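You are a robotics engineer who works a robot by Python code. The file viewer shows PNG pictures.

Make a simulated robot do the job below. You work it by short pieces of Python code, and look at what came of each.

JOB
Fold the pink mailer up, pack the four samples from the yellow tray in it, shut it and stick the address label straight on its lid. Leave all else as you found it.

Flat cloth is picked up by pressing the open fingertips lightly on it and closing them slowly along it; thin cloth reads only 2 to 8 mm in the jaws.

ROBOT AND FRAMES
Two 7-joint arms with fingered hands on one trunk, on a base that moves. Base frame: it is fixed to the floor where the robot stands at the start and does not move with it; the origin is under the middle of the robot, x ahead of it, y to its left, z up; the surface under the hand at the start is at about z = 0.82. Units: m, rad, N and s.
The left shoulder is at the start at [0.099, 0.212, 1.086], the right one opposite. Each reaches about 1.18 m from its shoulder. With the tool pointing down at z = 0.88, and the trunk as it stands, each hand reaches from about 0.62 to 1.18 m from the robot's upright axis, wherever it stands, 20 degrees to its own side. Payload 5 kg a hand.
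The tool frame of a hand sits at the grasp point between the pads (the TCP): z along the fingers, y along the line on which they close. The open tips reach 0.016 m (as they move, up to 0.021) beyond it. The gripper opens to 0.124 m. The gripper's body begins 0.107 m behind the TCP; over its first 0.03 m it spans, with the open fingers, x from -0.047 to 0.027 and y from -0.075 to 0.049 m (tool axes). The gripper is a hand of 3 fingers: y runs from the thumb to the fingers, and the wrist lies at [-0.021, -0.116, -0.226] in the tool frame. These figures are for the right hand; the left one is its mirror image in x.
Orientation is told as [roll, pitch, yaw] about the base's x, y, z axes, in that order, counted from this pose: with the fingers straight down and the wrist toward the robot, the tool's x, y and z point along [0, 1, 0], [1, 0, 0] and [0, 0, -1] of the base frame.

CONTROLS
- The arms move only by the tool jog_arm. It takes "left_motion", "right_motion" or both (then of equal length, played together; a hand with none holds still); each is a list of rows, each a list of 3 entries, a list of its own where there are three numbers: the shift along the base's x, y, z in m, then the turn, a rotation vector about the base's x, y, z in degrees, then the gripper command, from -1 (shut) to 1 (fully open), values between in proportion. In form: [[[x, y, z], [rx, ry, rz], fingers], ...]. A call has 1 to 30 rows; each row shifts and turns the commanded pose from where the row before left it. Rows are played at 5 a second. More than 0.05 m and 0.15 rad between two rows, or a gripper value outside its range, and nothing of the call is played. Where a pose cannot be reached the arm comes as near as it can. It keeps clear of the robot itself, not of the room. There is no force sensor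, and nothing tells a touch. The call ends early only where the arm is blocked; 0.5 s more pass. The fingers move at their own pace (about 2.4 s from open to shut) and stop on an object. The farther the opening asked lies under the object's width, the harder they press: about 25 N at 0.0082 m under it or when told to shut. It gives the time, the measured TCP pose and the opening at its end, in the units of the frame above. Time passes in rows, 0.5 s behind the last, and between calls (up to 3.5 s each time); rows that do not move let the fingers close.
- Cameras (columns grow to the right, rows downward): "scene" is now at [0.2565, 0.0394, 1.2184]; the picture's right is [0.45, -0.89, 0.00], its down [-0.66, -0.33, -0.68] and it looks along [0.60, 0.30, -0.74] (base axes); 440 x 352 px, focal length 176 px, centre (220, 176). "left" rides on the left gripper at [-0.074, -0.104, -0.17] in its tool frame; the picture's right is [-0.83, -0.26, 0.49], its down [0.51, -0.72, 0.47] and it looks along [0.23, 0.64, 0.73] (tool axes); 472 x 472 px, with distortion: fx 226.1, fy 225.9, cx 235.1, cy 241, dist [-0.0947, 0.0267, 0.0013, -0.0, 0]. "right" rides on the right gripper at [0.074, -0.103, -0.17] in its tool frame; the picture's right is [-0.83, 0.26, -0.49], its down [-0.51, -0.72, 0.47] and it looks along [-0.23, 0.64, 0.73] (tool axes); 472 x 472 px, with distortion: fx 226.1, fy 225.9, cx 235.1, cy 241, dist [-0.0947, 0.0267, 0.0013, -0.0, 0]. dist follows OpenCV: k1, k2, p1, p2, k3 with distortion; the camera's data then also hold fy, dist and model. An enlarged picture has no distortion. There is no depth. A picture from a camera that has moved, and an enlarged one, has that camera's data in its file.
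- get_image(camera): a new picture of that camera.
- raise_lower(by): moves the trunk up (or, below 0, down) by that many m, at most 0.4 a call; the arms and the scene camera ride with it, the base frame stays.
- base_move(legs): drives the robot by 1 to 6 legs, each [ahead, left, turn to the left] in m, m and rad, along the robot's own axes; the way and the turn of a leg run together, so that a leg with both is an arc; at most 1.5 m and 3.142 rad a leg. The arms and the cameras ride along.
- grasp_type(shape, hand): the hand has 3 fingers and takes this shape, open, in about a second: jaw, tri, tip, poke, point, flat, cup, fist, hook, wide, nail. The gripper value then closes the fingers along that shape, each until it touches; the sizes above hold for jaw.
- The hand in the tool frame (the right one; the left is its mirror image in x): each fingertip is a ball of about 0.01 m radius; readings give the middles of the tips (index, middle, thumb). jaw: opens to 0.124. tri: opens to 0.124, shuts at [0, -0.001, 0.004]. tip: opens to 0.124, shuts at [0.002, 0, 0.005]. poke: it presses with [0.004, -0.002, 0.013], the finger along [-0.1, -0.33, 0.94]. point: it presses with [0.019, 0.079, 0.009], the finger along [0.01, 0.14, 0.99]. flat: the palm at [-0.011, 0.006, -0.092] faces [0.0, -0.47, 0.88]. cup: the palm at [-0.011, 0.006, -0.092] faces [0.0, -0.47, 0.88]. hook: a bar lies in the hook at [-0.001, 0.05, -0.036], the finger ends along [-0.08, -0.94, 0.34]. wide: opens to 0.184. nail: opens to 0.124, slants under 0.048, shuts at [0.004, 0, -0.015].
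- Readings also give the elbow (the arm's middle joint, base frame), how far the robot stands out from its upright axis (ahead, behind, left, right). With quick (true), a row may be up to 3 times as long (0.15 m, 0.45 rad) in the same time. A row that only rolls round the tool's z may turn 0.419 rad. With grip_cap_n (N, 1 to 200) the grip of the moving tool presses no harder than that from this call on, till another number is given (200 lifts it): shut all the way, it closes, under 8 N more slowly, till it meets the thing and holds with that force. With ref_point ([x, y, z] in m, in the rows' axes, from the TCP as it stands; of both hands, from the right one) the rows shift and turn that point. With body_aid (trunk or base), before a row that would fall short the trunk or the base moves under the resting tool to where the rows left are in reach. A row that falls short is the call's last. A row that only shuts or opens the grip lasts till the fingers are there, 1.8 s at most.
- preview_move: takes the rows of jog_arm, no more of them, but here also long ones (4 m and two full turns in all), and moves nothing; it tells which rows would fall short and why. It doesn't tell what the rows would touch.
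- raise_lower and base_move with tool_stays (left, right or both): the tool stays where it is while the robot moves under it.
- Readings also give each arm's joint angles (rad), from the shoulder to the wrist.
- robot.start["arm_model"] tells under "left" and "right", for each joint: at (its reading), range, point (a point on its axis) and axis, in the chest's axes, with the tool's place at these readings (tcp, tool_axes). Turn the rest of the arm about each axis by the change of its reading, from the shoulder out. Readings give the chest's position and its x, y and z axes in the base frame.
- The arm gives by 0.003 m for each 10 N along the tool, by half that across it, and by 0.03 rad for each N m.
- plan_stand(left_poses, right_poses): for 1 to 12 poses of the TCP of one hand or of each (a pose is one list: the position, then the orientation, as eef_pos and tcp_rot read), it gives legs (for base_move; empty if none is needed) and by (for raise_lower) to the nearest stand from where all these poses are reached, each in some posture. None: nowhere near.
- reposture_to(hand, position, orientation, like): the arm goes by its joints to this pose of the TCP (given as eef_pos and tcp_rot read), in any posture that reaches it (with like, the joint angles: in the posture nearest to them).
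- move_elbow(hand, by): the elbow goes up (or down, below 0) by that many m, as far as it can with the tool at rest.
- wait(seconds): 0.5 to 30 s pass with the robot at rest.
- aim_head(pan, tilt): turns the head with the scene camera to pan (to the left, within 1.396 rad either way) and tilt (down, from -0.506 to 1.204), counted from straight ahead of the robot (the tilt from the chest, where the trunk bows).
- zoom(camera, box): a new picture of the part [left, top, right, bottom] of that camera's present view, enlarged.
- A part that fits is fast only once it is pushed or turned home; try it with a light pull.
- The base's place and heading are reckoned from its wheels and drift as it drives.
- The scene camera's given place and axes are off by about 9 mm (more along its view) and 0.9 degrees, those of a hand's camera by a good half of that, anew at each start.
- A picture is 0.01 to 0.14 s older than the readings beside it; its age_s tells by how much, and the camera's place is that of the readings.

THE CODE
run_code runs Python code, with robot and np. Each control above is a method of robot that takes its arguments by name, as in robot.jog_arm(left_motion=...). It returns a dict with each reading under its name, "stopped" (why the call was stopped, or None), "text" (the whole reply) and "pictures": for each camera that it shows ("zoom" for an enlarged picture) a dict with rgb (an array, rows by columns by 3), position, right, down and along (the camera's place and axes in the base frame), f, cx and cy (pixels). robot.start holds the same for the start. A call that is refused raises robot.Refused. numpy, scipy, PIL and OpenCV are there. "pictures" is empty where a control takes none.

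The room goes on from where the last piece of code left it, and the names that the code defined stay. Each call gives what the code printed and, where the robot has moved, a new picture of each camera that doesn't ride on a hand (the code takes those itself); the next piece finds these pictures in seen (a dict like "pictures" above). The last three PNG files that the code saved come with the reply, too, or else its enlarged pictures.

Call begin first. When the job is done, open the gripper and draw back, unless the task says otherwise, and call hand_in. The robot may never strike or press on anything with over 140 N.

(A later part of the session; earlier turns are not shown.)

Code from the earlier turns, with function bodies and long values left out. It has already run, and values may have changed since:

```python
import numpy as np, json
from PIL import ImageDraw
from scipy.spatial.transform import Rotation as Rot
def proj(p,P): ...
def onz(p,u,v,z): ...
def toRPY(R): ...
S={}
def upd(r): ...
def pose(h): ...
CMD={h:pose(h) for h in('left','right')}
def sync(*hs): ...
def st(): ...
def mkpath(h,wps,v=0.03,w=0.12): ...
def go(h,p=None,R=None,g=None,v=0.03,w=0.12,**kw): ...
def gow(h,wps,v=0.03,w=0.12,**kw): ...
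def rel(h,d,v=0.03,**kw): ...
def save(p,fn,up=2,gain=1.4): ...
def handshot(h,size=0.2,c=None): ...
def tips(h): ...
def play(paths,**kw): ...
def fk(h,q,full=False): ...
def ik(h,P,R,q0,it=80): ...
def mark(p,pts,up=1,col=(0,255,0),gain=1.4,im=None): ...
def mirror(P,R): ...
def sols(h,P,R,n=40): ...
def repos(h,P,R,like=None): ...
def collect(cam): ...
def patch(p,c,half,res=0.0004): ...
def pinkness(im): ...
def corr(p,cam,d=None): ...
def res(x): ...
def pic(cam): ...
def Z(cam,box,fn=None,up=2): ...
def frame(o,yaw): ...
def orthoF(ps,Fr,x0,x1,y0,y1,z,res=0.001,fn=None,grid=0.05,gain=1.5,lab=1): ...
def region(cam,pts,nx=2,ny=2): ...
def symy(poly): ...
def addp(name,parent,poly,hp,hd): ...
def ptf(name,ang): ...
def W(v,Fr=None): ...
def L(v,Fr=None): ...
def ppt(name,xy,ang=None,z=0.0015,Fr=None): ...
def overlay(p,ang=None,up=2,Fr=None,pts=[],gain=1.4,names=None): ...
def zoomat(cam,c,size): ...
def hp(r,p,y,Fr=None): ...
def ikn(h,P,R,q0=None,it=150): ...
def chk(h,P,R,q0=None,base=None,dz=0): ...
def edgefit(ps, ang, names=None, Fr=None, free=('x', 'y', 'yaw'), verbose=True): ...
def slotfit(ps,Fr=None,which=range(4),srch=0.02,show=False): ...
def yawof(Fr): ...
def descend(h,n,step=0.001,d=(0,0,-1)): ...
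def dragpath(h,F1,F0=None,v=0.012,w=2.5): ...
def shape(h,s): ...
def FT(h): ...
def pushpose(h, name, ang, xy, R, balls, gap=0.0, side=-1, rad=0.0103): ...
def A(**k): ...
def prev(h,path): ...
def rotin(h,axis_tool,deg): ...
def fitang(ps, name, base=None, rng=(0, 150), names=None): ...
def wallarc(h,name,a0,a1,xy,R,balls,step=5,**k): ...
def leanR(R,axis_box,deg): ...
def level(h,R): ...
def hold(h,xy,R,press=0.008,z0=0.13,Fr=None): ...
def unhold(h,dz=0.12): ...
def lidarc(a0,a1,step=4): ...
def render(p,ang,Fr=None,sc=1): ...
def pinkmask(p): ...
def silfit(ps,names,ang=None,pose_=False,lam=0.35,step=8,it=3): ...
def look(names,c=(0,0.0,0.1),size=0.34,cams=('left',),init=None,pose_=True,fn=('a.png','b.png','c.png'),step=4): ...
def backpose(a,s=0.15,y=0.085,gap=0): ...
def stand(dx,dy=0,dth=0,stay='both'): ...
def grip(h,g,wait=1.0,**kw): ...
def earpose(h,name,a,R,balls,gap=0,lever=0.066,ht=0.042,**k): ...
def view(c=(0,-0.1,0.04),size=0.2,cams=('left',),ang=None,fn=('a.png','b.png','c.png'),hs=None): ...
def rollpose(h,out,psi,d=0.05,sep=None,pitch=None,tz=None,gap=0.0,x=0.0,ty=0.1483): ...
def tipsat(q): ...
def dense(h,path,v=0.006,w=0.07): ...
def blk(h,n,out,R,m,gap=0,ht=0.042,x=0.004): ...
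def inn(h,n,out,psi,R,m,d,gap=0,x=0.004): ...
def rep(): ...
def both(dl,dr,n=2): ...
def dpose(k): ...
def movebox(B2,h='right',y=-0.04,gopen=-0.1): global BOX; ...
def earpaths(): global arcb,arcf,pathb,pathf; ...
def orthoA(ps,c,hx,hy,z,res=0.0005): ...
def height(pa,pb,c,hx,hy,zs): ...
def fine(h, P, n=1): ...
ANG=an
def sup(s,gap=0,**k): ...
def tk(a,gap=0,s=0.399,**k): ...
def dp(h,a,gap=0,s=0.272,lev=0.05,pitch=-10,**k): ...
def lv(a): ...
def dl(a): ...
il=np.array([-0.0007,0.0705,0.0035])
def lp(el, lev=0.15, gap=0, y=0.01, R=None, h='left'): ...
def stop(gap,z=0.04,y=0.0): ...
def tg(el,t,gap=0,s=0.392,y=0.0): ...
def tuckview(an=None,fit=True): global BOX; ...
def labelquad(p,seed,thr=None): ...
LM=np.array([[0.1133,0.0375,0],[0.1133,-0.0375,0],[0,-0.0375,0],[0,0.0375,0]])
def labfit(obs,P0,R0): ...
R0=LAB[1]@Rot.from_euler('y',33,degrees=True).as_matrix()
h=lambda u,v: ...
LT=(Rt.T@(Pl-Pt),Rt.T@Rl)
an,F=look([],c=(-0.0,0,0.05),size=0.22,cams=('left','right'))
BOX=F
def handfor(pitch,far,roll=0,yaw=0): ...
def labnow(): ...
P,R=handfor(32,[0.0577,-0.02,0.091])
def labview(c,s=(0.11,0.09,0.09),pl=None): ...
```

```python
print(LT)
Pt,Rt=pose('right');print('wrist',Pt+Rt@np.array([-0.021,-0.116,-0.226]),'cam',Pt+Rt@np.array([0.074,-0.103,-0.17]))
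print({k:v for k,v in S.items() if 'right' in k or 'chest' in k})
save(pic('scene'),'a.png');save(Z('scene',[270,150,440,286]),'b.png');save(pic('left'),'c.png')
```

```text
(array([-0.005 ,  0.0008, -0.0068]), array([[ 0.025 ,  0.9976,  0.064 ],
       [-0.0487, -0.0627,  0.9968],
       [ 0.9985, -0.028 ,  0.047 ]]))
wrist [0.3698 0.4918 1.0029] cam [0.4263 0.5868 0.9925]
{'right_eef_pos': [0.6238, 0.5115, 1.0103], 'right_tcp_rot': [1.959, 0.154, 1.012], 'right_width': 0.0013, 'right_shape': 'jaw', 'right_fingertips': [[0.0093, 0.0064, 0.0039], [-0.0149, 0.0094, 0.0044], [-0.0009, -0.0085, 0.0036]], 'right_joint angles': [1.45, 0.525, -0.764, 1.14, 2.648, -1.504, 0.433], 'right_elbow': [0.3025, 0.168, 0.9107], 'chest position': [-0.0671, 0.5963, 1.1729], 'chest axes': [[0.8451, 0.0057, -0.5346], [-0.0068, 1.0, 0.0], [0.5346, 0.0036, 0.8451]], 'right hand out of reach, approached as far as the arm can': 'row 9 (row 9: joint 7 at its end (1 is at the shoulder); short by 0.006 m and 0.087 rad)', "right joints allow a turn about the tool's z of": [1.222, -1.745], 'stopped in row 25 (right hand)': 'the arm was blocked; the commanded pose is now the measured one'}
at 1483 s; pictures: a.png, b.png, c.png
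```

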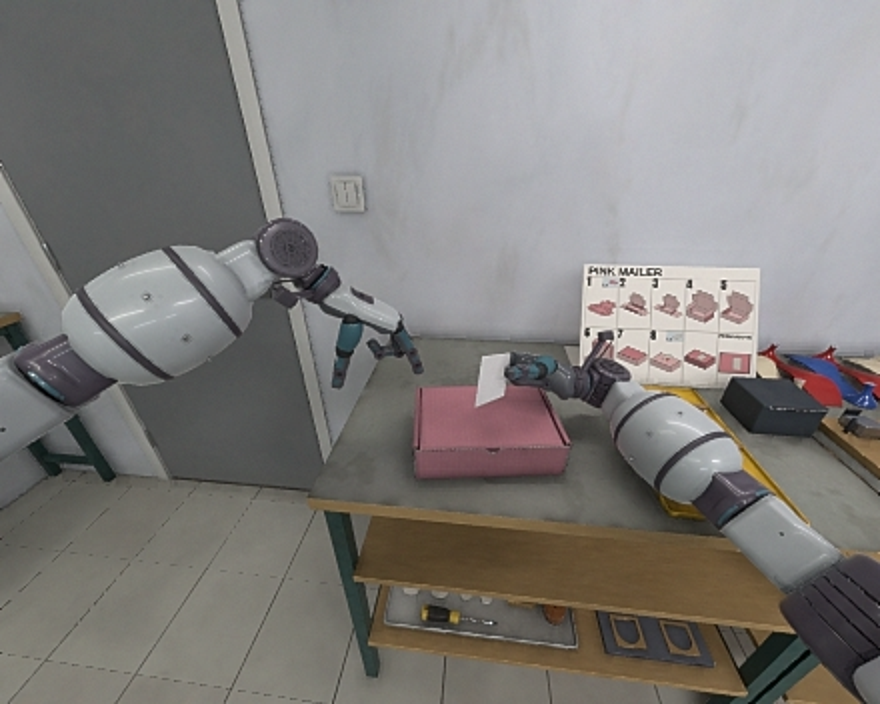

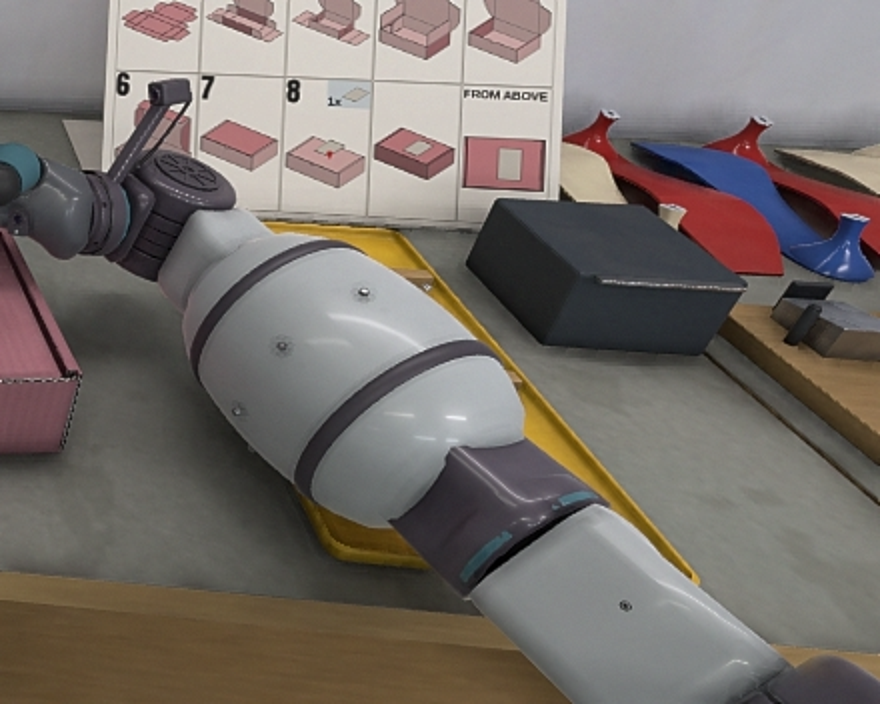

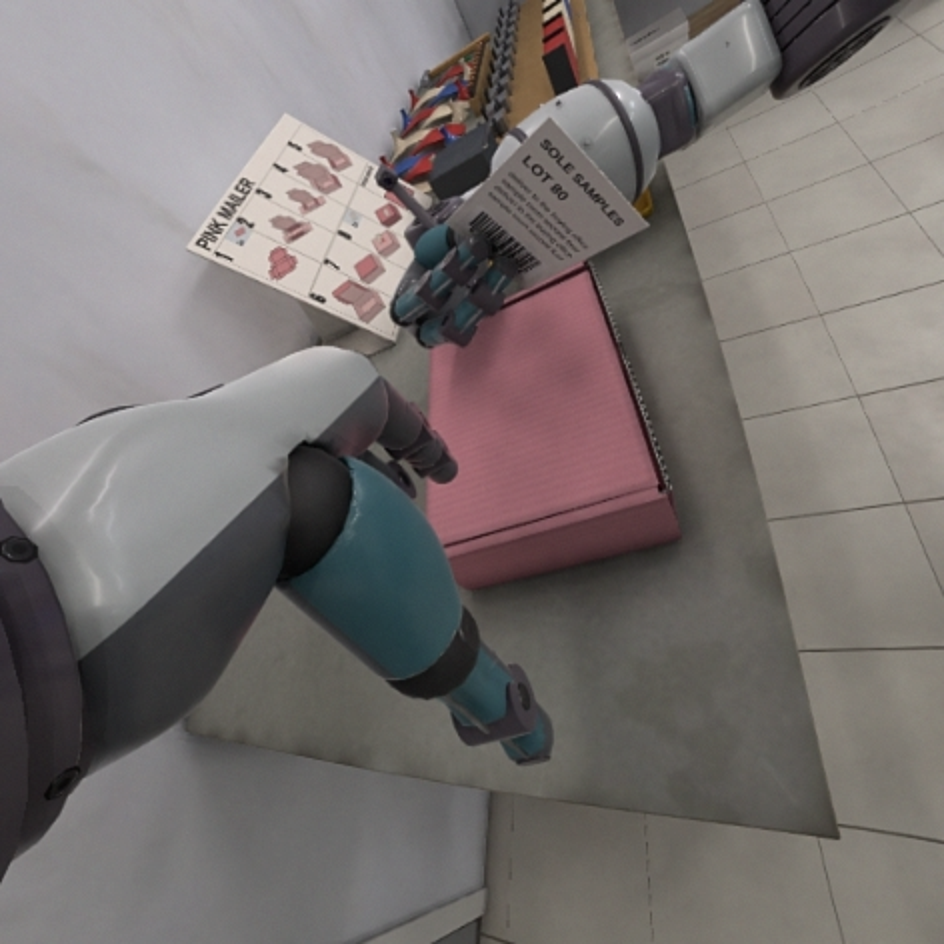

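```python
print(R0)
import types,builtins
def gl(code):
    import dis
    s={i.argval for i in dis.get_instructions(code) if i.opname=='LOAD_GLOBAL'}
    for c in code.co_consts:
        if isinstance(c,types.CodeType): s|=gl(c)
    return s
use={}
for n,f in list(globals().items()):
    if isinstance(f,types.FunctionType) and f.__code__.co_filename.startswith('code'):
        for g_ in gl(f.__code__):
            v=globals().get(g_,None)
            if v is not None and not isinstance(v,(types.ModuleType,type)) and not callable(v): use.setdefault(g_,[]).append(n)
for k,v in use.items(): print(k,v)
```

```text
[[ 0.8366  0.07    0.5433]
 [-0.0587  0.9975 -0.0381]
 [-0.5446  0.      0.8387]]
robot ['Z', 'play', 'pic', 'repos', 'shape', 'prev', 'stand', 'grip', 'movebox', 'fine']
R0 ['RPY', 'toRPY']
S ['upd', 'pose', 'st', 'tips', 'fk', 'chk', 'descend', 'FT', 'stand', 'tuckview']
CMD ['sync', 'st', 'rows', 'play', 'mkpath', 'rel', 'descend', 'dragpath', 'prev', 'rotin', 'dense', 'rep', 'both']
G ['play', 'mkpath', 'dragpath', 'shape', 'wallarc', 'earpose', 'dense', 'both']
AM ['fk', 'ik', 'sols', 'chk', 'ikn']
M ['mirror']
yb ['mirror']
rng ['sols']
OBS ['collect']
F0 ['collect']
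CAL ['corr']
cams ['res']
MEAS ['res']
PAN ['addp', 'ptf', 'overlay', 'fitang', 'render']
BOX ['W', 'L', 'hp', 'edgefit', 'slotfit', 'dragpath', 'pushpose', 'leanR', 'silfit', 'look', 'rep', 'both', 'earpaths', 'handfor']
ANG ['ppt', 'A', 'lp', 'fitang', 'silfit', 'tg']
SLOTS ['overlay', 'slotfit']
QN ['ikn']
il ['lp']
ir ['lp', 'tk', 'dp', 'stop', 'tg']
bl ['lidarc', 'backpose', 'earpaths']
RL ['backpose']
RD ['dpose']
idx ['dpose']
RS ['sup']
ml ['sup']
RP ['tk']
RSt ['stop']
RG ['tg']
LM ['labview', 'labfit']
LT ['handfor', 'labnow']
at 1483 s; pictures: none, as the robot has not moved
```

```python
R0=np.array([[0.,1,0],[1,0,0],[0,0,-1]])
for k in list(S):
    if 'out of reach' in k or k.startswith('stopped in'): del S[k]
upd(robot.wait(seconds=0.5));sync();st()
Pt,Rt=pose('right');print('wrist',Pt+Rt@np.array([-0.021,-0.116,-0.226]),'cam',Pt+Rt@np.array([0.074,-0.103,-0.17]),S['right_elbow'])
print(np.degrees(toRPY(pose('left')[1])))
Pb,Rb=W([-0.12,-0.14,0.24]),hp(0,-58,0)
up=mkpath('right',[(Pt+[0,0,0.07],Rt)],v=0.01)
back=mkpath('right',[(Pt+[0,0,0.07],Rt),(Pb+[0,0,0.02],Rb)],v=0.015,w=0.06)
print(prev('right',up));print(prev('right',back))
```

```text
left [0.6422 0.7352 0.9883] [  0.2   0.1 -70.4] w 0.1113 tip err mm [0. 0. 0.] deg [0. 0. 0.]
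right [0.6238 0.5115 1.0102] [112.2   8.8  58. ] w 0.0002 jaw err mm [0. 0. 0.] deg [0. 0. 0.]
wrist [0.7251 0.294  0.9243] cam [0.7273 0.3275 1.0301] [0.3025, 0.168, 0.9107]
[  0.1719   0.0573 -70.4165]
every row is in reach
every row is in reach
at 1485 s; pictures: scene
```

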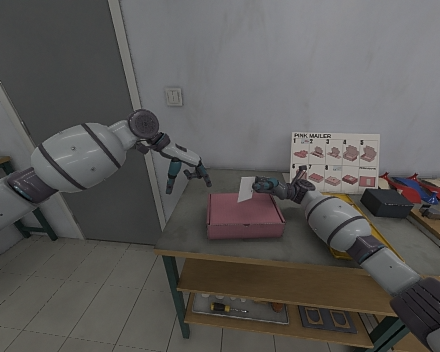

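```python
play({'right':up[:3]});print(S['right_elbow'],S['right_joint angles'])
play({'right':up[3:]});print(S['right_elbow'],S['right_joint angles']);st()
save(Z('scene',[230,150,440,318]),'b.png');save(pic('left'),'c.png')
```

```text
[0.3008, 0.1749, 0.9074] [1.435, 0.501, -0.661, 1.178, 2.576, -1.504, 0.52]
[0.302, 0.184, 0.9051] [1.435, 0.476, -0.565, 1.218, 2.517, -1.506, 0.618]
left [0.6417 0.7343 0.9881] [  0.1   0.1 -70.4] w 0.1113 tip err mm [-0.5 -0.9 -0.2] deg [-0.   0.1  0. ]
right [0.6233 0.512  1.0809] [112.2   8.9  58. ] w 0.0002 jaw err mm [-0.5  0.5  0.7] deg [-0.1  0.   0.1]
at 1490 s; pictures: scene, b.png, c.png
```

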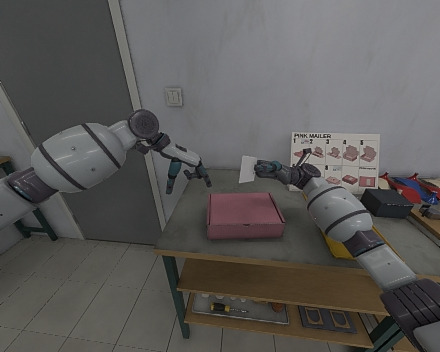

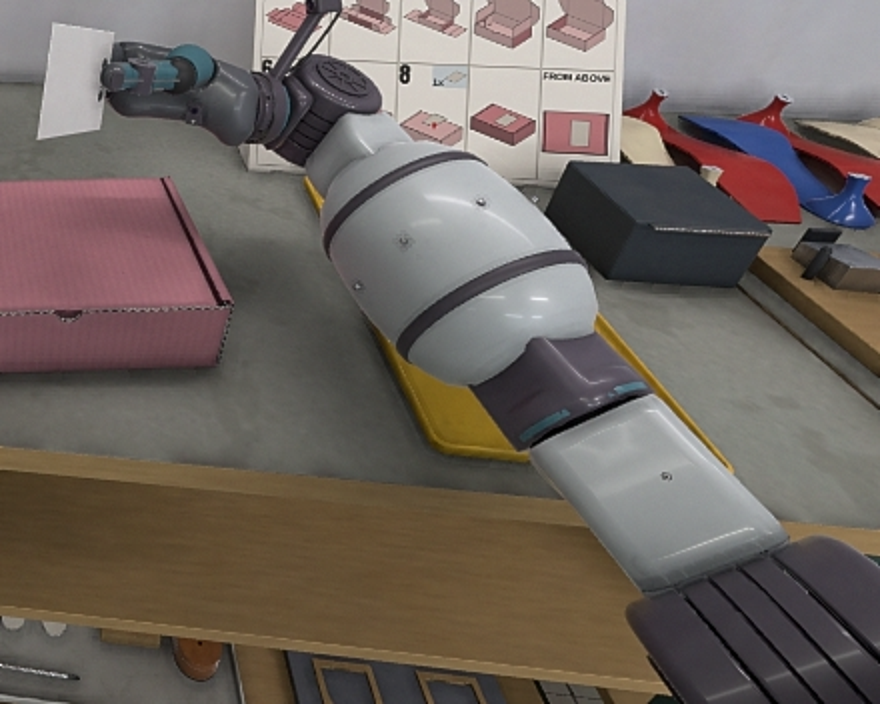

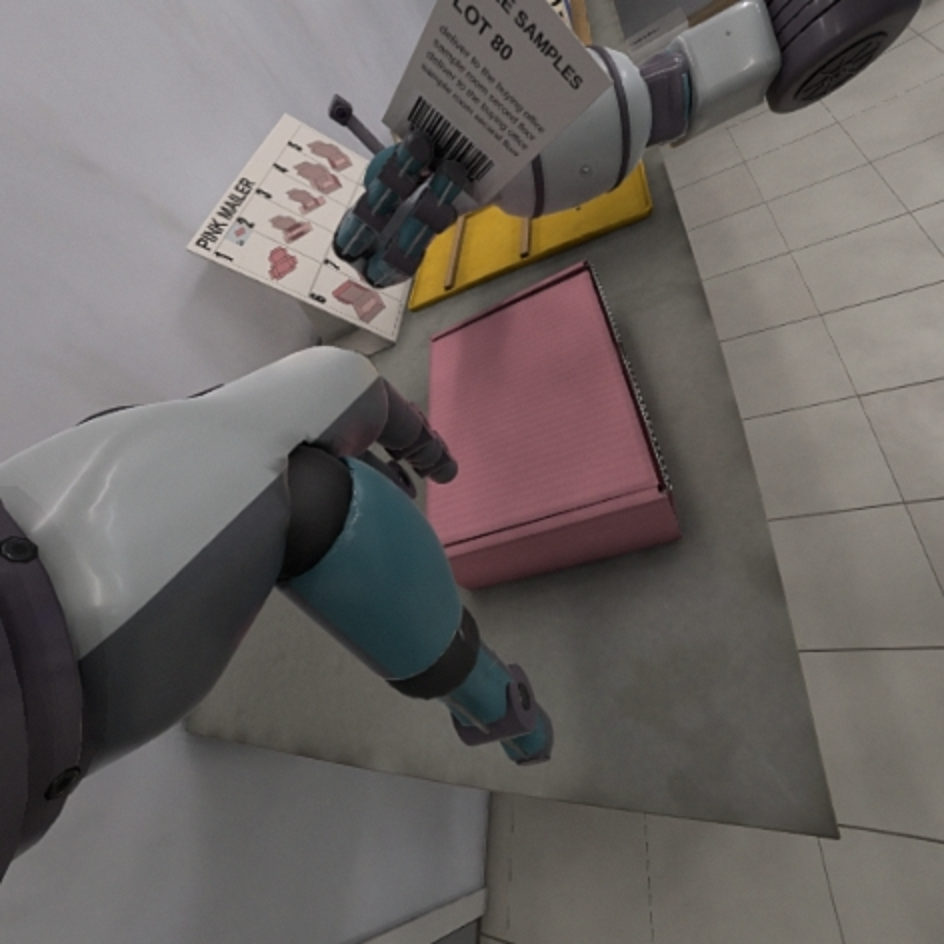

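```python
try:
    r=upd(robot.move_elbow(hand='right',by=0.08));print(r['stopped'],S['right_elbow'],S['right_joint angles'])
except robot.Refused as e: print(e)
sync('right')
back=mkpath('right',[(Pb+[0,0,0.02],Rb)],v=0.015,w=0.06);print(len(back),prev('right',back))
for i in range(0,len(back),8):
    r=play({'right':back[i:i+8]});Pt,Rt=pose('right')
    print(S['right_elbow'],Pt+Rt@np.array([-0.021,-0.116,-0.226]),S['right_joint angles'])
    if r.get('bad') or S['right_elbow'][2]<0.885: break
st()
save(Z('scene',[230,150,440,318]),'b.png');save(pic('right'),'c.png')
```

```text
None [0.3121, 0.1336, 0.9731] [1.599, 0.621, -0.958, 1.218, 2.838, -1.408, 0.422]
44 every row is in reach
[0.2654, 0.0783, 0.9723] [0.6635 0.2395 1.0766] [1.52, 0.759, -0.763, 1.468, 2.45, -1.199, 0.417]
[0.2145, 0.0104, 1.0135] [0.5767 0.221  1.1459] [1.524, 0.958, -0.763, 1.745, 2.149, -0.923, 0.442]
[0.1497, -0.0445, 1.0661] [0.4771 0.2339 1.1798] [1.58, 1.161, -0.859, 2.03, 1.655, -0.642, 0.695]
[0.1121, -0.0585, 1.0775] [0.3861 0.2736 1.1764] [1.506, 1.25, -0.826, 2.285, 0.782, -0.67, 1.23]
[0.11, -0.0563, 1.0483] [0.3179 0.3252 1.1338] [1.361, 1.22, -0.798, 2.47, 0.084, -0.977, 1.419]
[0.1145, -0.0428, 1.02] [0.2996 0.3494 1.1016] [1.288, 1.168, -0.824, 2.51, -0.229, -1.122, 1.379]
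left [0.6417 0.7341 0.9878] [  0.2   0.1 -70.4] w 0.1113 tip err mm [-0.5 -1.1 -0.5] deg [0. 0. 0.]
right [0.5507 0.3885 1.0812] [ -0.9 -58.3   4.9] w 0.0003 jaw err mm [ 2.7 -1.   0.7] deg [-0.5 -0.3 -0.3]
at 1507 s; pictures: scene, b.png, c.png
```

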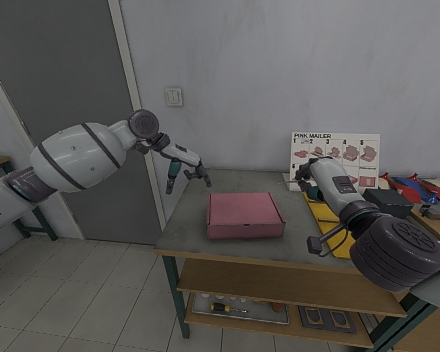

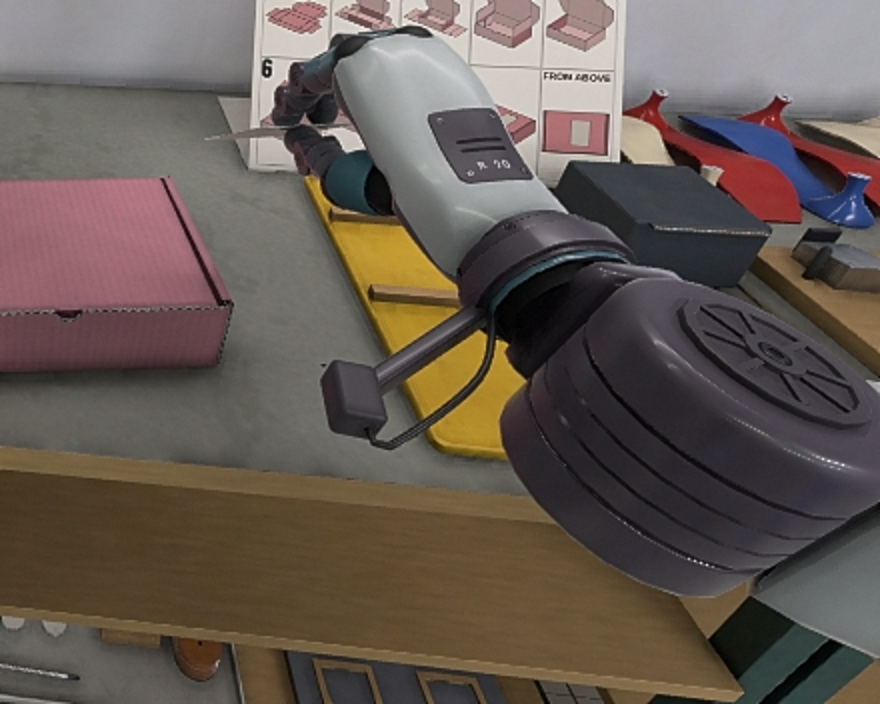

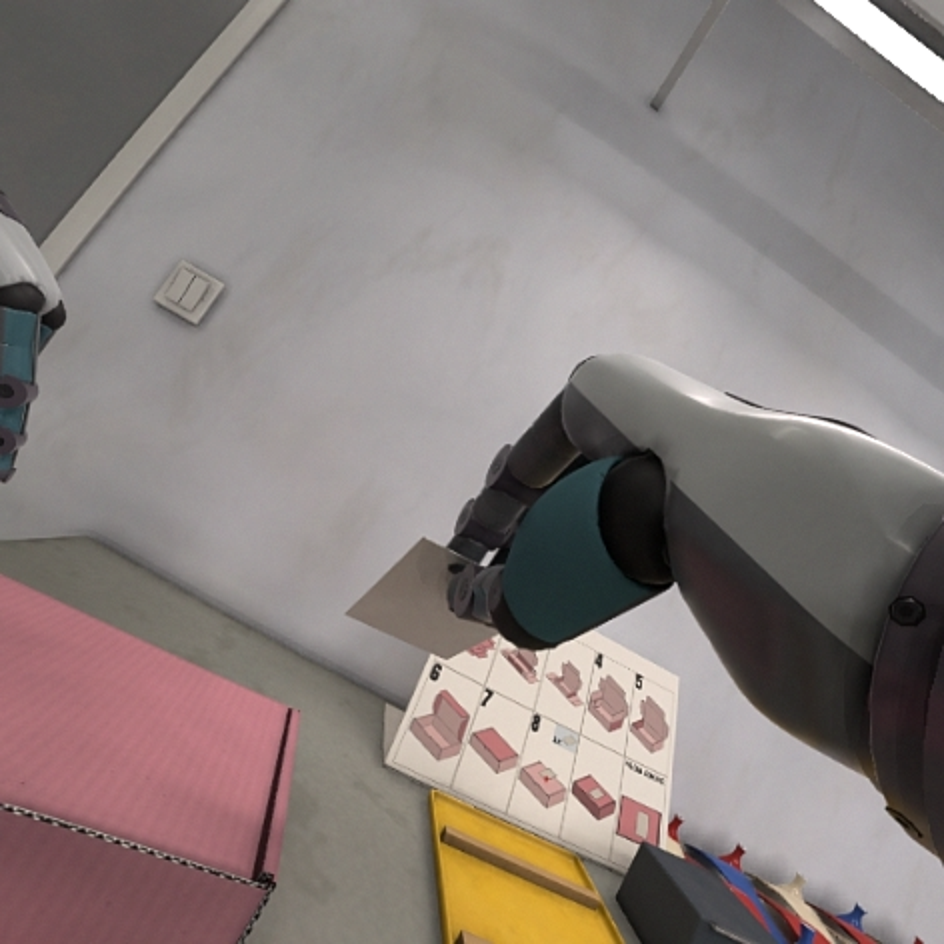

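```python
P,R=handfor(32,[0.0577,-0.02,0.095]);e=np.degrees(toRPY(BOX[1].T@R));print(L(P),e,P+R@np.array([-0.021,-0.116,-0.226]))
assert abs(e[0])<10 and abs(e[1]+60)<8 and abs(e[2])<10
pth=mkpath('right',[(P+[0,0,0.03],R),(P,R)],v=0.012,w=0.05);t=prev('right',pth);print(t);assert t.startswith('every')
play({'right':pth});upd(robot.wait(seconds=0.5))
vs=labview(W([0.0,-0.02,0.12]));st();print(S['right_elbow'])
```

```text
[-0.0326 -0.0151  0.1512] [  4.7928 -60.5951  -7.337 ] [0.3722 0.4939 0.9804]
every row is in reach
[[310.0, 318.0], [524.0, 313.0], [609.0, 332.0], [355.0, 337.0]]
[[238.0, 430.0], [510.0, 545.0], [805.0, 409.0], [459.0, 235.0]]
[[290.0, 797.0], [289.0, 554.0], [550.0, 136.0], [587.0, 387.0]]
left [0.6417 0.7342 0.9878] [  0.2   0.1 -70.4] w 0.1113 tip err mm [-0.5 -1.  -0.5] deg [0. 0. 0.]
right [0.6265 0.5188 0.9723] [  4.8 -60.7  -3.1] w 0.0002 jaw err mm [ 1.  -1.9  0.6] deg [-0.  -0.1 -0.2]
[0.205, 0.0976, 0.8752]
at 1515 s; pictures: scene, a.png, b.png, c.png
```

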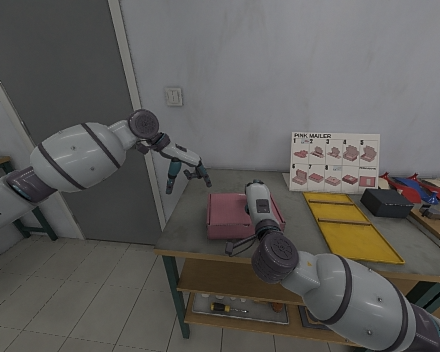

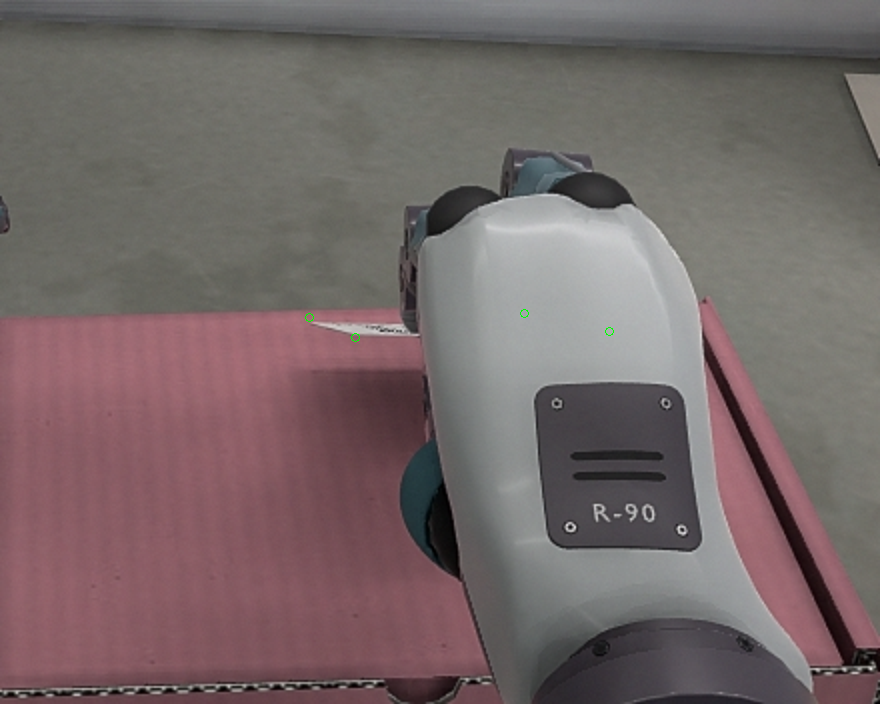

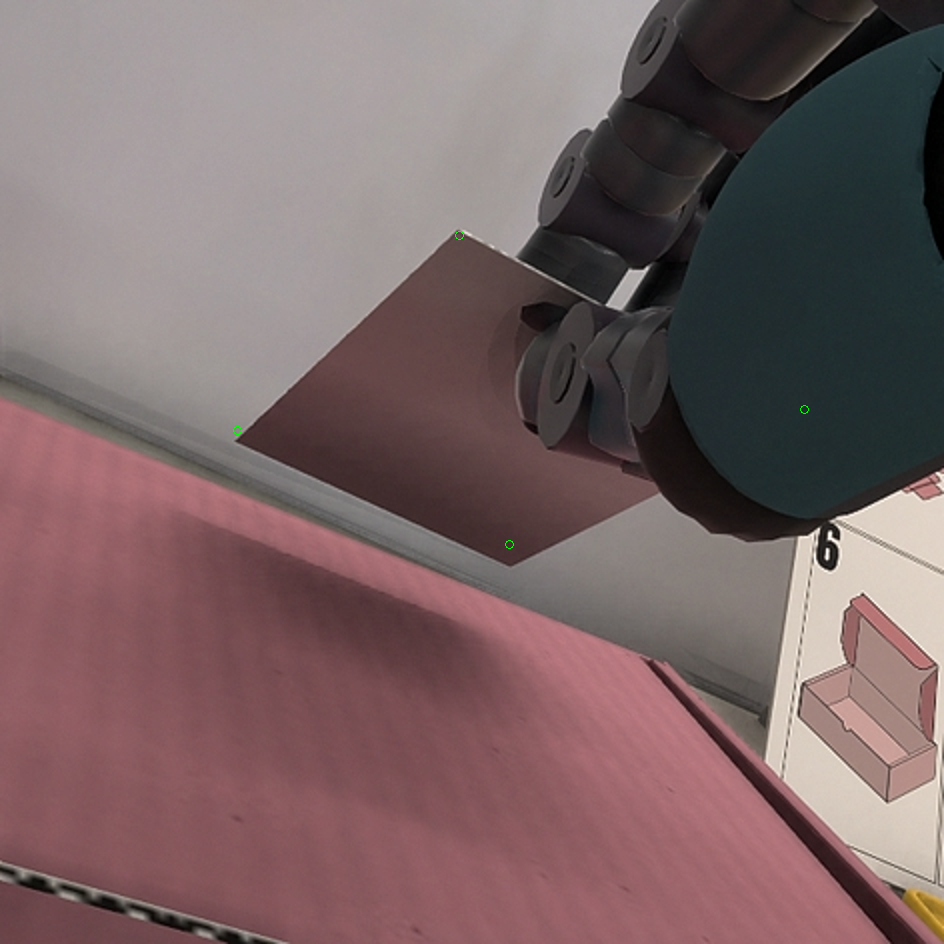

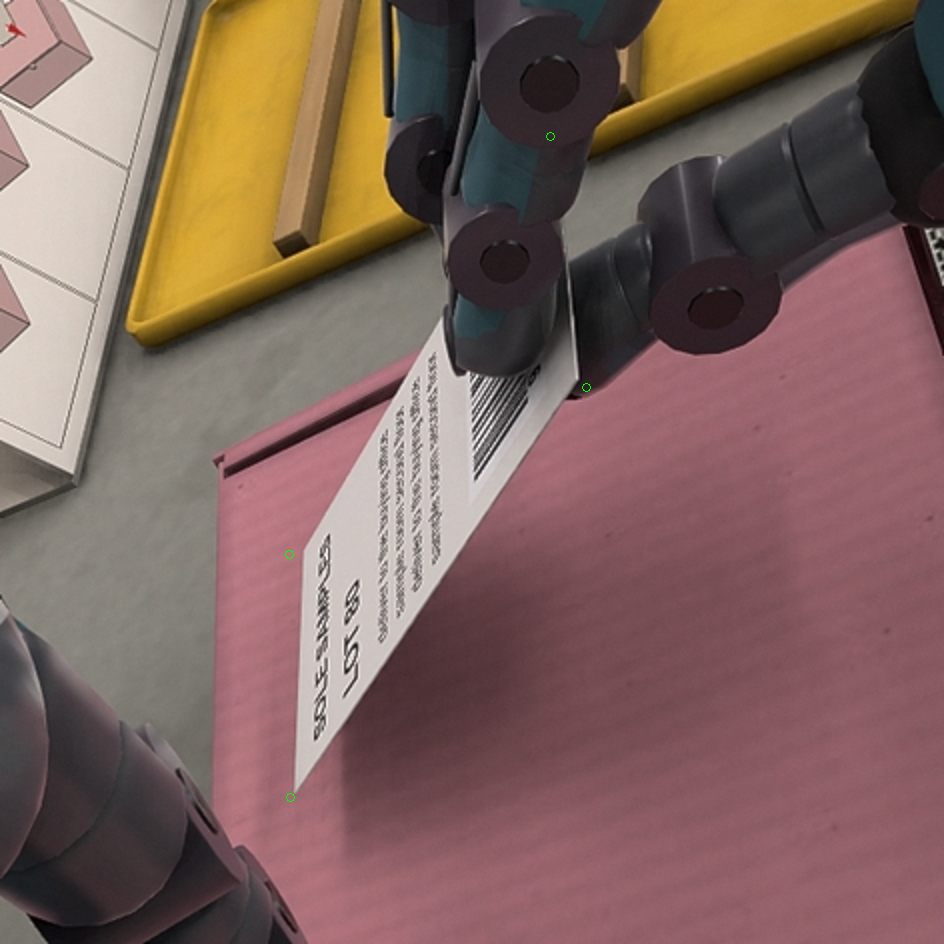

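```python
hf=lambda u,v:(u/2,v/2)
Pl,Rl=labfit([(vs[1],3,hf(457,230),1),(vs[1],0,hf(235,441),1),(vs[1],1,hf(511,567),1),(vs[2],0,hf(294,795),1),(vs[2],1,hf(303,551),1),(vs[2],3,hf(578,378),1),(vs[0],0,hf(309,322),0.5)],*labnow())
print(L(LM@Rl.T+Pl),Rot.from_matrix(BOX[1].T@Rl).as_euler('xyz',degrees=True))
Pt,Rt=pose('right');LT=(Rt.T@(Pl-Pt),Rt.T@Rl);print(LT)
P,R=handfor(33,[0.0577,-0.02,0.083]);e=np.degrees(toRPY(BOX[1].T@R));print(L(P),e)
```

```text
res mm [ 0.8 -0.2  1.1 -0.3  0.1 -1.1  0.6  0.2  0.7  1.  -0.1  1.1  0.8  0.1]
[[ 0.0581  0.0139  0.094 ]
 [ 0.0558 -0.0611  0.0924]
 [-0.0385 -0.0596  0.1551]
 [-0.0363  0.0153  0.1567]] [ 1.4978 33.6244 -0.8902]
(array([-0.0052,  0.0012, -0.0067]), array([[ 0.0132,  0.9994,  0.0314],
       [-0.0777, -0.0303,  0.9965],
       [ 0.9969, -0.0156,  0.0773]]))
[-0.0318 -0.0149  0.1405] [  2.2954 -61.4099  -3.6284]
at 1515 s; pictures: none, as the robot has not moved
```

```python
assert abs(e[0])<10 and abs(e[1]+60)<8 and abs(e[2])<10
go('right',P,R,v=0.004,w=0.02);RPl=R
pin=(FT('right')[0]*0.25+FT('right')[1]*0.25+FT('right')[2]*0.5);print(pin)
Pl,Rl=labnow();q=Rl.T@(pose('right')[0]+RPl@pin-Pl);print('pinch on label',q)
dist=0.1133-q[0];ypin=L(P+RPl@pin)[1]
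def arcp(a): 
    a=np.radians(a);return (W([0.0577-dist*np.cos(a),ypin,0.0757+dist*np.sin(a)])-RPl@pin,RPl,-1)
print(L(P),L(arcp(33)[0]),L(arcp(13)[0]))
pth=mkpath('right',[arcp(33)],v=0.002)+[arcp(a) for a in np.linspace(33,22,10)[1:]]
t=prev('right',pth+[arcp(13)]);print(t);assert t.startswith('every')
play({'right':pth});st();print(L(np.array(tips('right'))))
def labpose(a):
    Rl=BOX[1]@Rot.from_euler('y',a,degrees=True).as_matrix();return W([0.0577,-0.02,0.0757])-Rl@np.array([0.1133,0,0]),Rl
vs=labview(W([0.0,-0.02,0.10]),pl=labpose(22))
```

```text
[-0.0015 -0.0009  0.0037]
pinch on label [ 0.0106  0.0035 -0.0011]
[-0.0318 -0.0149  0.1405] [-0.0312 -0.0149  0.1342] [-0.0451 -0.0149  0.1014]
every row is in reach
left [0.6417 0.7341 0.9878] [  0.2   0.1 -70.4] w 0.1113 tip err mm [-0.5 -1.1 -0.5] deg [0. 0. 0.]
right [0.6177 0.5178 0.9359] [  1.5 -61.4   1.3] w 0.0002 jaw err mm [-0.2 -2.6 -1.4] deg [-0.4 -0.  -0.1]
[[-0.0332 -0.0097  0.1199]
 [-0.0333 -0.0329  0.1202]
 [-0.0426 -0.0168  0.1056]]
[[305.0, 314.0], [520.0, 309.0], [604.0, 403.0], [351.0, 409.0]]
[[223.0, 442.0], [496.0, 574.0], [784.0, 508.0], [418.0, 310.0]]
[[289.0, 800.0], [282.0, 549.0], [635.0, 192.0], [688.0, 453.0]]
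at 1522 s; pictures: scene, a.png, b.png, c.png
```

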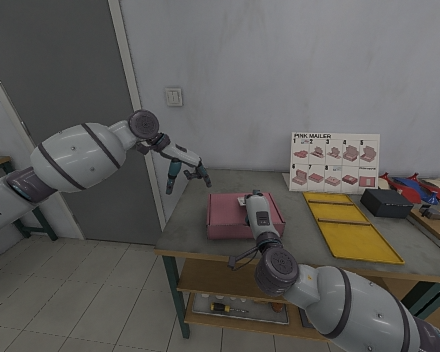

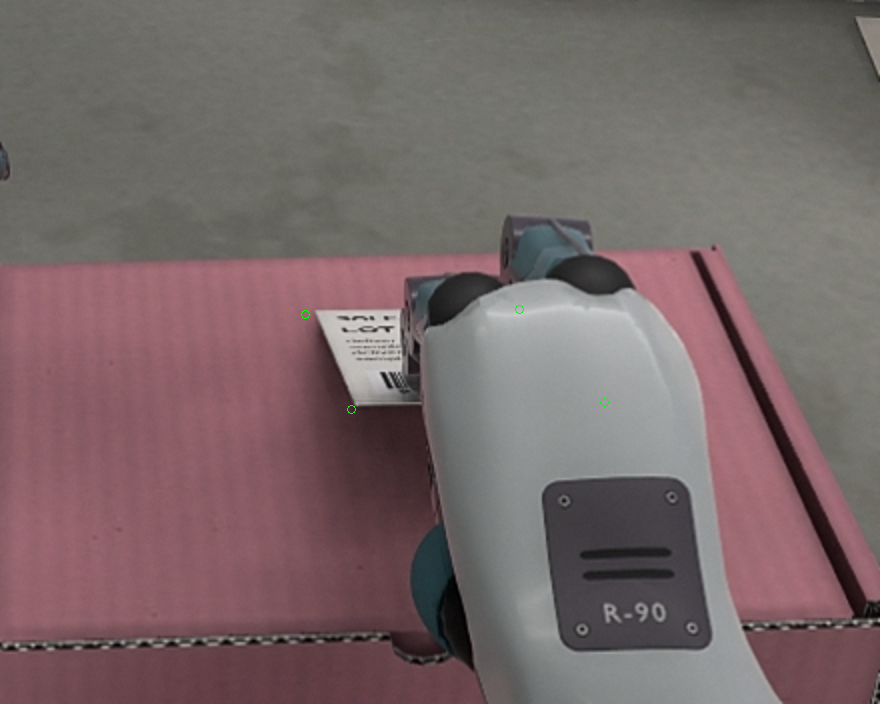

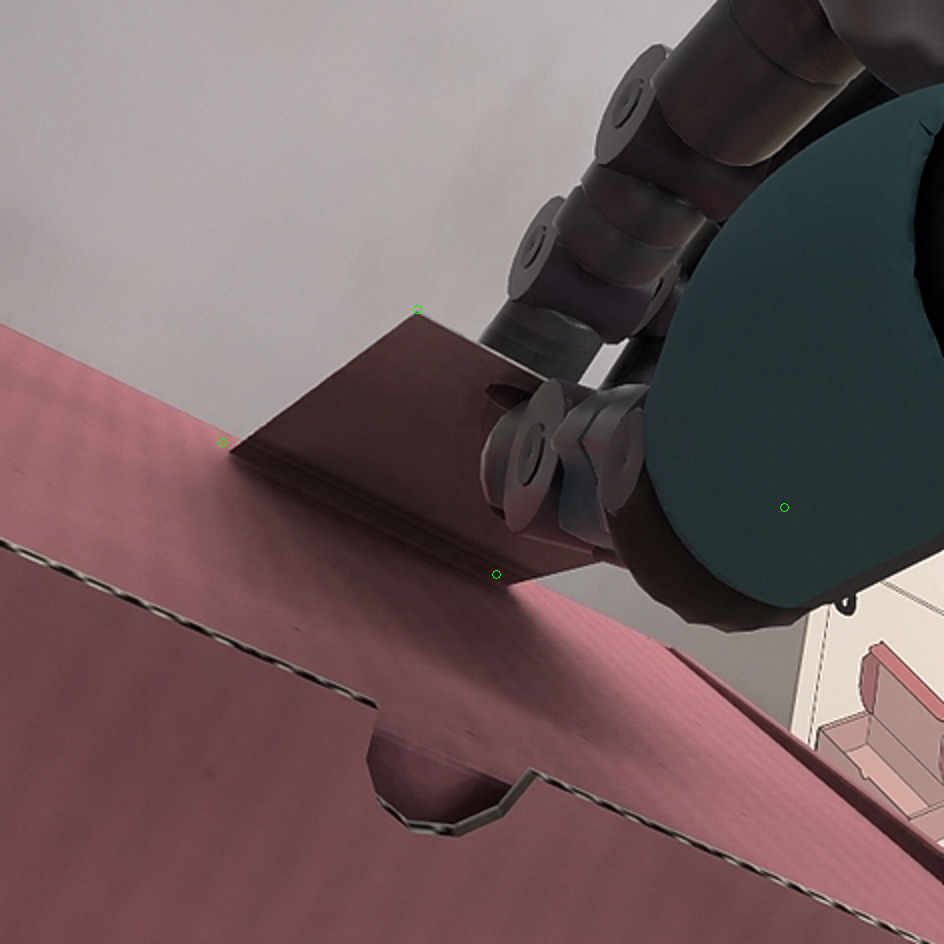

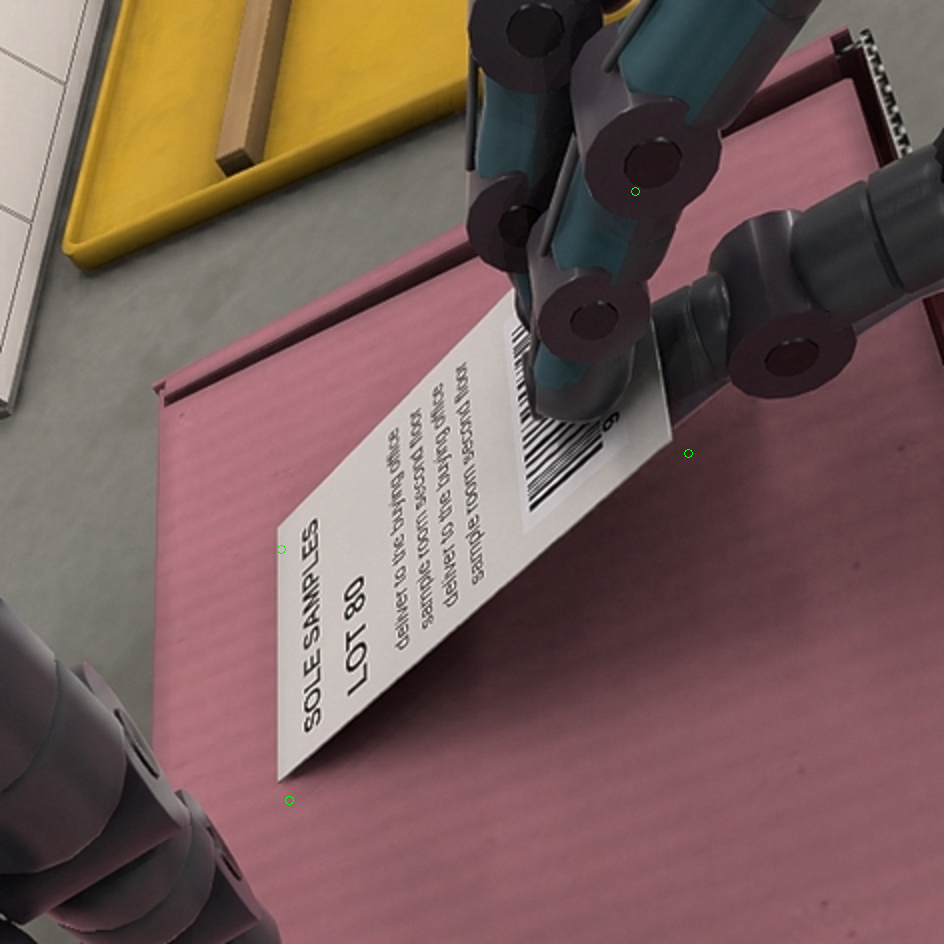

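```python
Pl,Rl=labfit([(vs[1],3,hf(416,312),1),(vs[1],0,hf(229,452),1),(vs[1],1,hf(508,588),1),(vs[2],0,hf(278,781),1),(vs[2],1,hf(278,527),1),(vs[2],3,hf(672,441),1),(vs[0],0,hf(315,310),0.7),(vs[0],3,hf(357,405),0.7)],*labpose(22))
print(L(LM@Rl.T+Pl));eul=Rot.from_matrix(BOX[1].T@Rl).as_euler('xyz',degrees=True);print(eul)
# hinge direction and far edge, both from the left camera
for nm,uvs in(('hinge',[(160,400),(153,740)]),('far edge',[(278,527),(278,781)])):
    a_,b_=[L(onz(vs[2],*hf(*uv),0.8205+0.076)) for uv in uvs];print(nm,a_,b_,np.degrees(np.arctan2(-(b_-a_)[0],(b_-a_)[1])))
```

```text
res mm [ 1.4 -0.1  2.4 -0.3  0.9 -1.4  0.7  1.4  0.9  2.   0.2  1.6  0.6  0.3 -0.2 -0.4]
[[ 0.0597  0.0129  0.0754]
 [ 0.0577 -0.0621  0.0756]
 [-0.047  -0.0592  0.1188]
 [-0.045   0.0158  0.1186]]
[-0.1632 22.4273 -1.5687]
hinge [ 0.0926 -0.1322  0.076 ] [ 0.0924 -0.0155  0.076 ] 0.09252840966875786
far edge [ 0.0584 -0.065   0.076 ] [0.0601 0.0113 0.076 ] -1.2646640268166913
at 1522 s; pictures: none, as the robot has not moved
```

```python
Rold=RPl;y0=ypin
pth=[]
for f in np.linspace(0,1,10)[1:]:
    RPl=Rot.from_euler('z',1.5*min(1,f*1.6),degrees=True).as_matrix()@Rold;ypin=y0+0.0012*f
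    pth.append(arcp(22-9*f))
play({'right':pth});st();print(L(np.array(tips('right'))))
vs=labview(W([0.0,-0.02,0.09]),pl=labpose(13))
```

```text
left [0.6416 0.7341 0.9879] [  0.2   0.1 -70.4] w 0.1113 tip err mm [-0.6 -1.1 -0.4] deg [0. 0. 0.]
right [0.6158 0.5197 0.9216] [  2.3 -61.7   1.9] w 0.0002 jaw err mm [ 2.9 -1.4 -0.3] deg [ 0.  -0.3 -0.3]
[[-0.0351 -0.0075  0.1056]
 [-0.0347 -0.0307  0.1058]
 [-0.044  -0.0148  0.0906]]
[[307.0, 295.0], [519.0, 290.0], [601.0, 438.0], [352.0, 445.0]]
[[245.0, 409.0], [517.0, 543.0], [782.0, 543.0], [401.0, 343.0]]
[[262.0, 771.0], [255.0, 515.0], [675.0, 205.0], [735.0, 470.0]]
at 1528 s; pictures: scene, a.png, b.png, c.png
```

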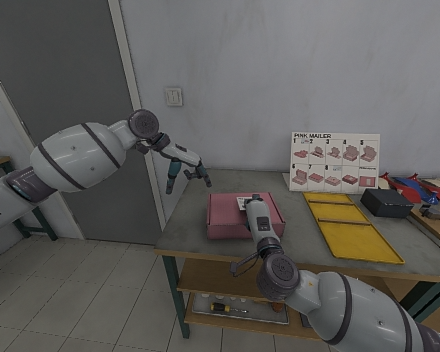

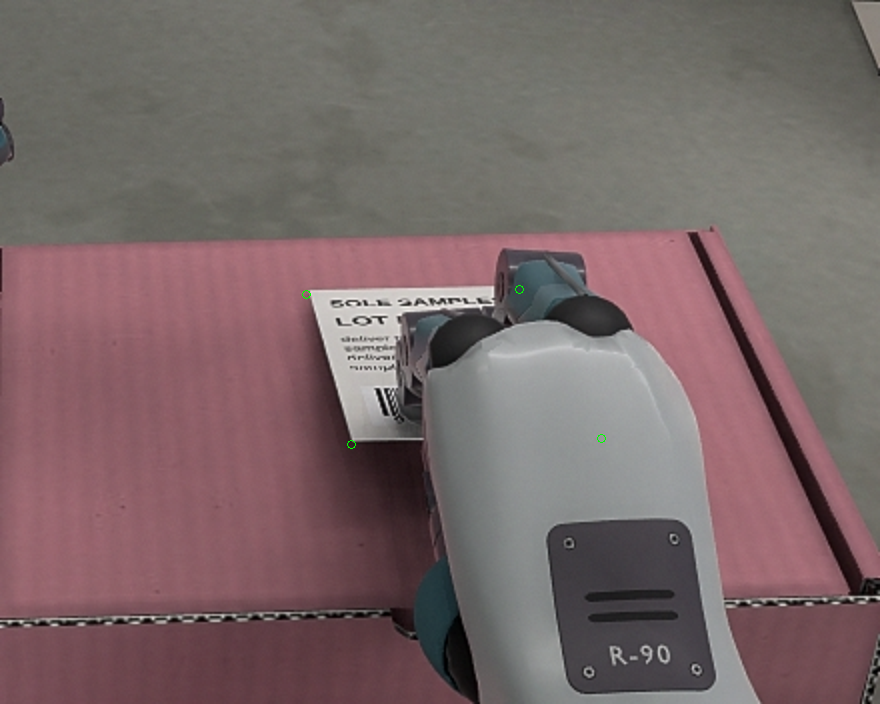

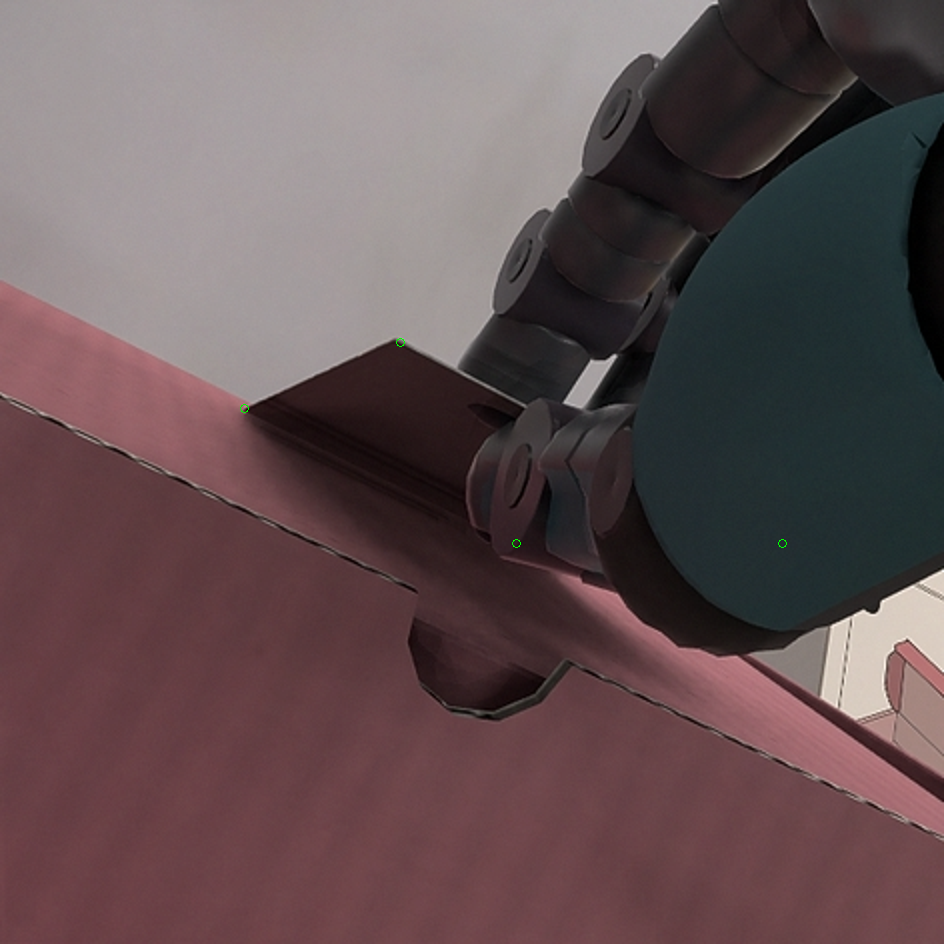

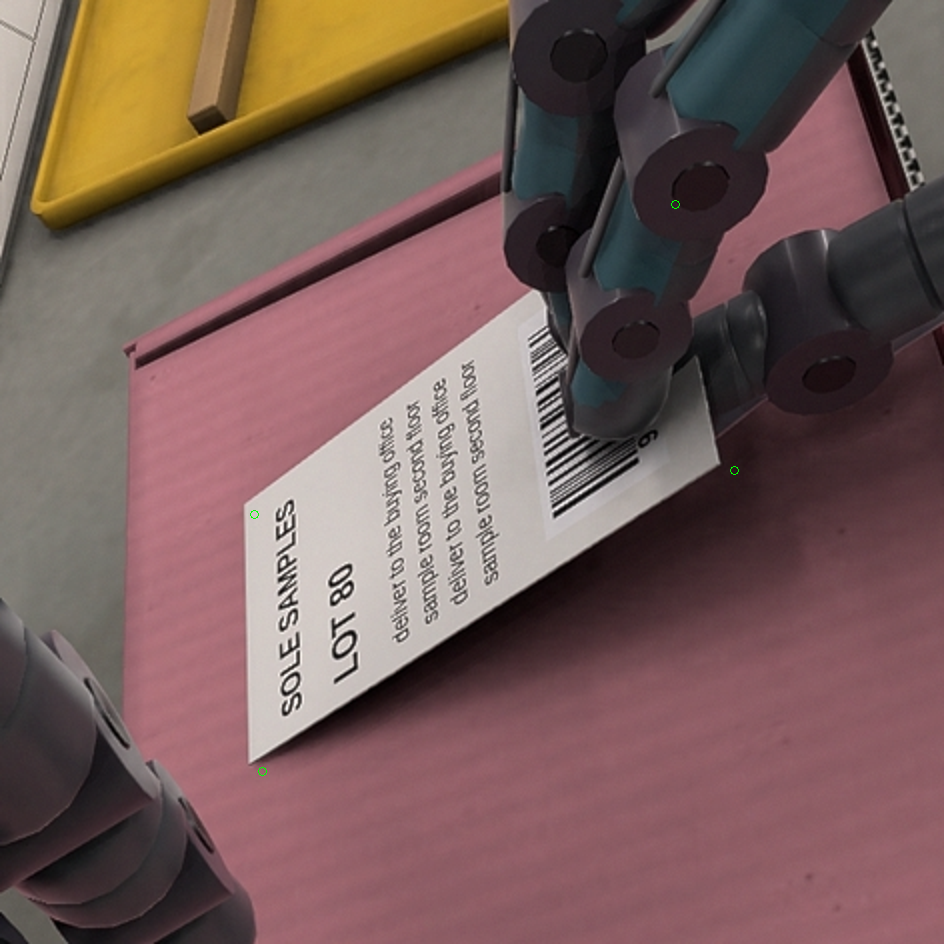

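```python
il2=FT('left')[0];print(FT('left'))
RLp=hp(0,7,-80)
def lpin(x,y,z): return (W([x,y,z])-RLp@il2,RLp,1)
pth=mkpath('left',[lpin(0.05,0.05,0.14),lpin(0.046,-0.021,0.125),lpin(0.046,-0.021,0.099)],v=0.015,w=0.06)
t=prev('left',pth+[lpin(0.046,-0.021,0.085)]);print(t,(BOX[1].T@RLp@(FT('left')-il2).T).T);assert t.startswith('every')
play({'left':pth});upd(robot.wait(seconds=0.5))
tp=L(np.array(tips('left')))[0];print(tp)
d=np.array([0.046,-0.021,0.0868])-tp
go('left',CMD['left'][0]+BOX[1]@d,v=0.0015);st();print(L(np.array(tips('left'))),L(np.array(tips('right'))))
vs=labview(W([0.0,-0.02,0.09]),pl=labpose(13))
```

```text
[[ 0.0006  0.0712  0.0032]
 [ 0.0128 -0.0037 -0.0572]
 [-0.0002 -0.0724  0.0012]]
every row is in reach [[ 0.      0.      0.    ]
 [ 0.0004  0.0681  0.0691]
 [-0.0255  0.14    0.0195]]
[ 0.0446 -0.0206  0.0989]
left [0.687  0.5904 0.92  ] [ -0.2   6.9 -75.5] w 0.1113 tip err mm [-0.8  1.9  0.8] deg [-0.1  0.1  0.2]
right [0.616  0.5198 0.9214] [  2.3 -61.7   1.9] w 0.0002 jaw err mm [ 3.1 -1.3 -0.5] deg [ 0.  -0.3 -0.3]
[[ 0.047  -0.0195  0.0877]
 [ 0.0473  0.0487  0.1567]
 [ 0.0211  0.1205  0.107 ]] [[-0.0349 -0.0075  0.1054]
 [-0.0345 -0.0307  0.1056]
 [-0.0438 -0.0147  0.0904]]
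[[306.0, 288.0], [518.0, 283.0], [600.0, 432.0], [351.0, 439.0]]
[[245.0, 409.0], [517.0, 544.0], [783.0, 544.0], [401.0, 343.0]]
[[281.0, 770.0], [236.0, 482.0], [651.0, 190.0], [785.0, 507.0]]
at 1537 s; pictures: scene, a.png, b.png, c.png
```

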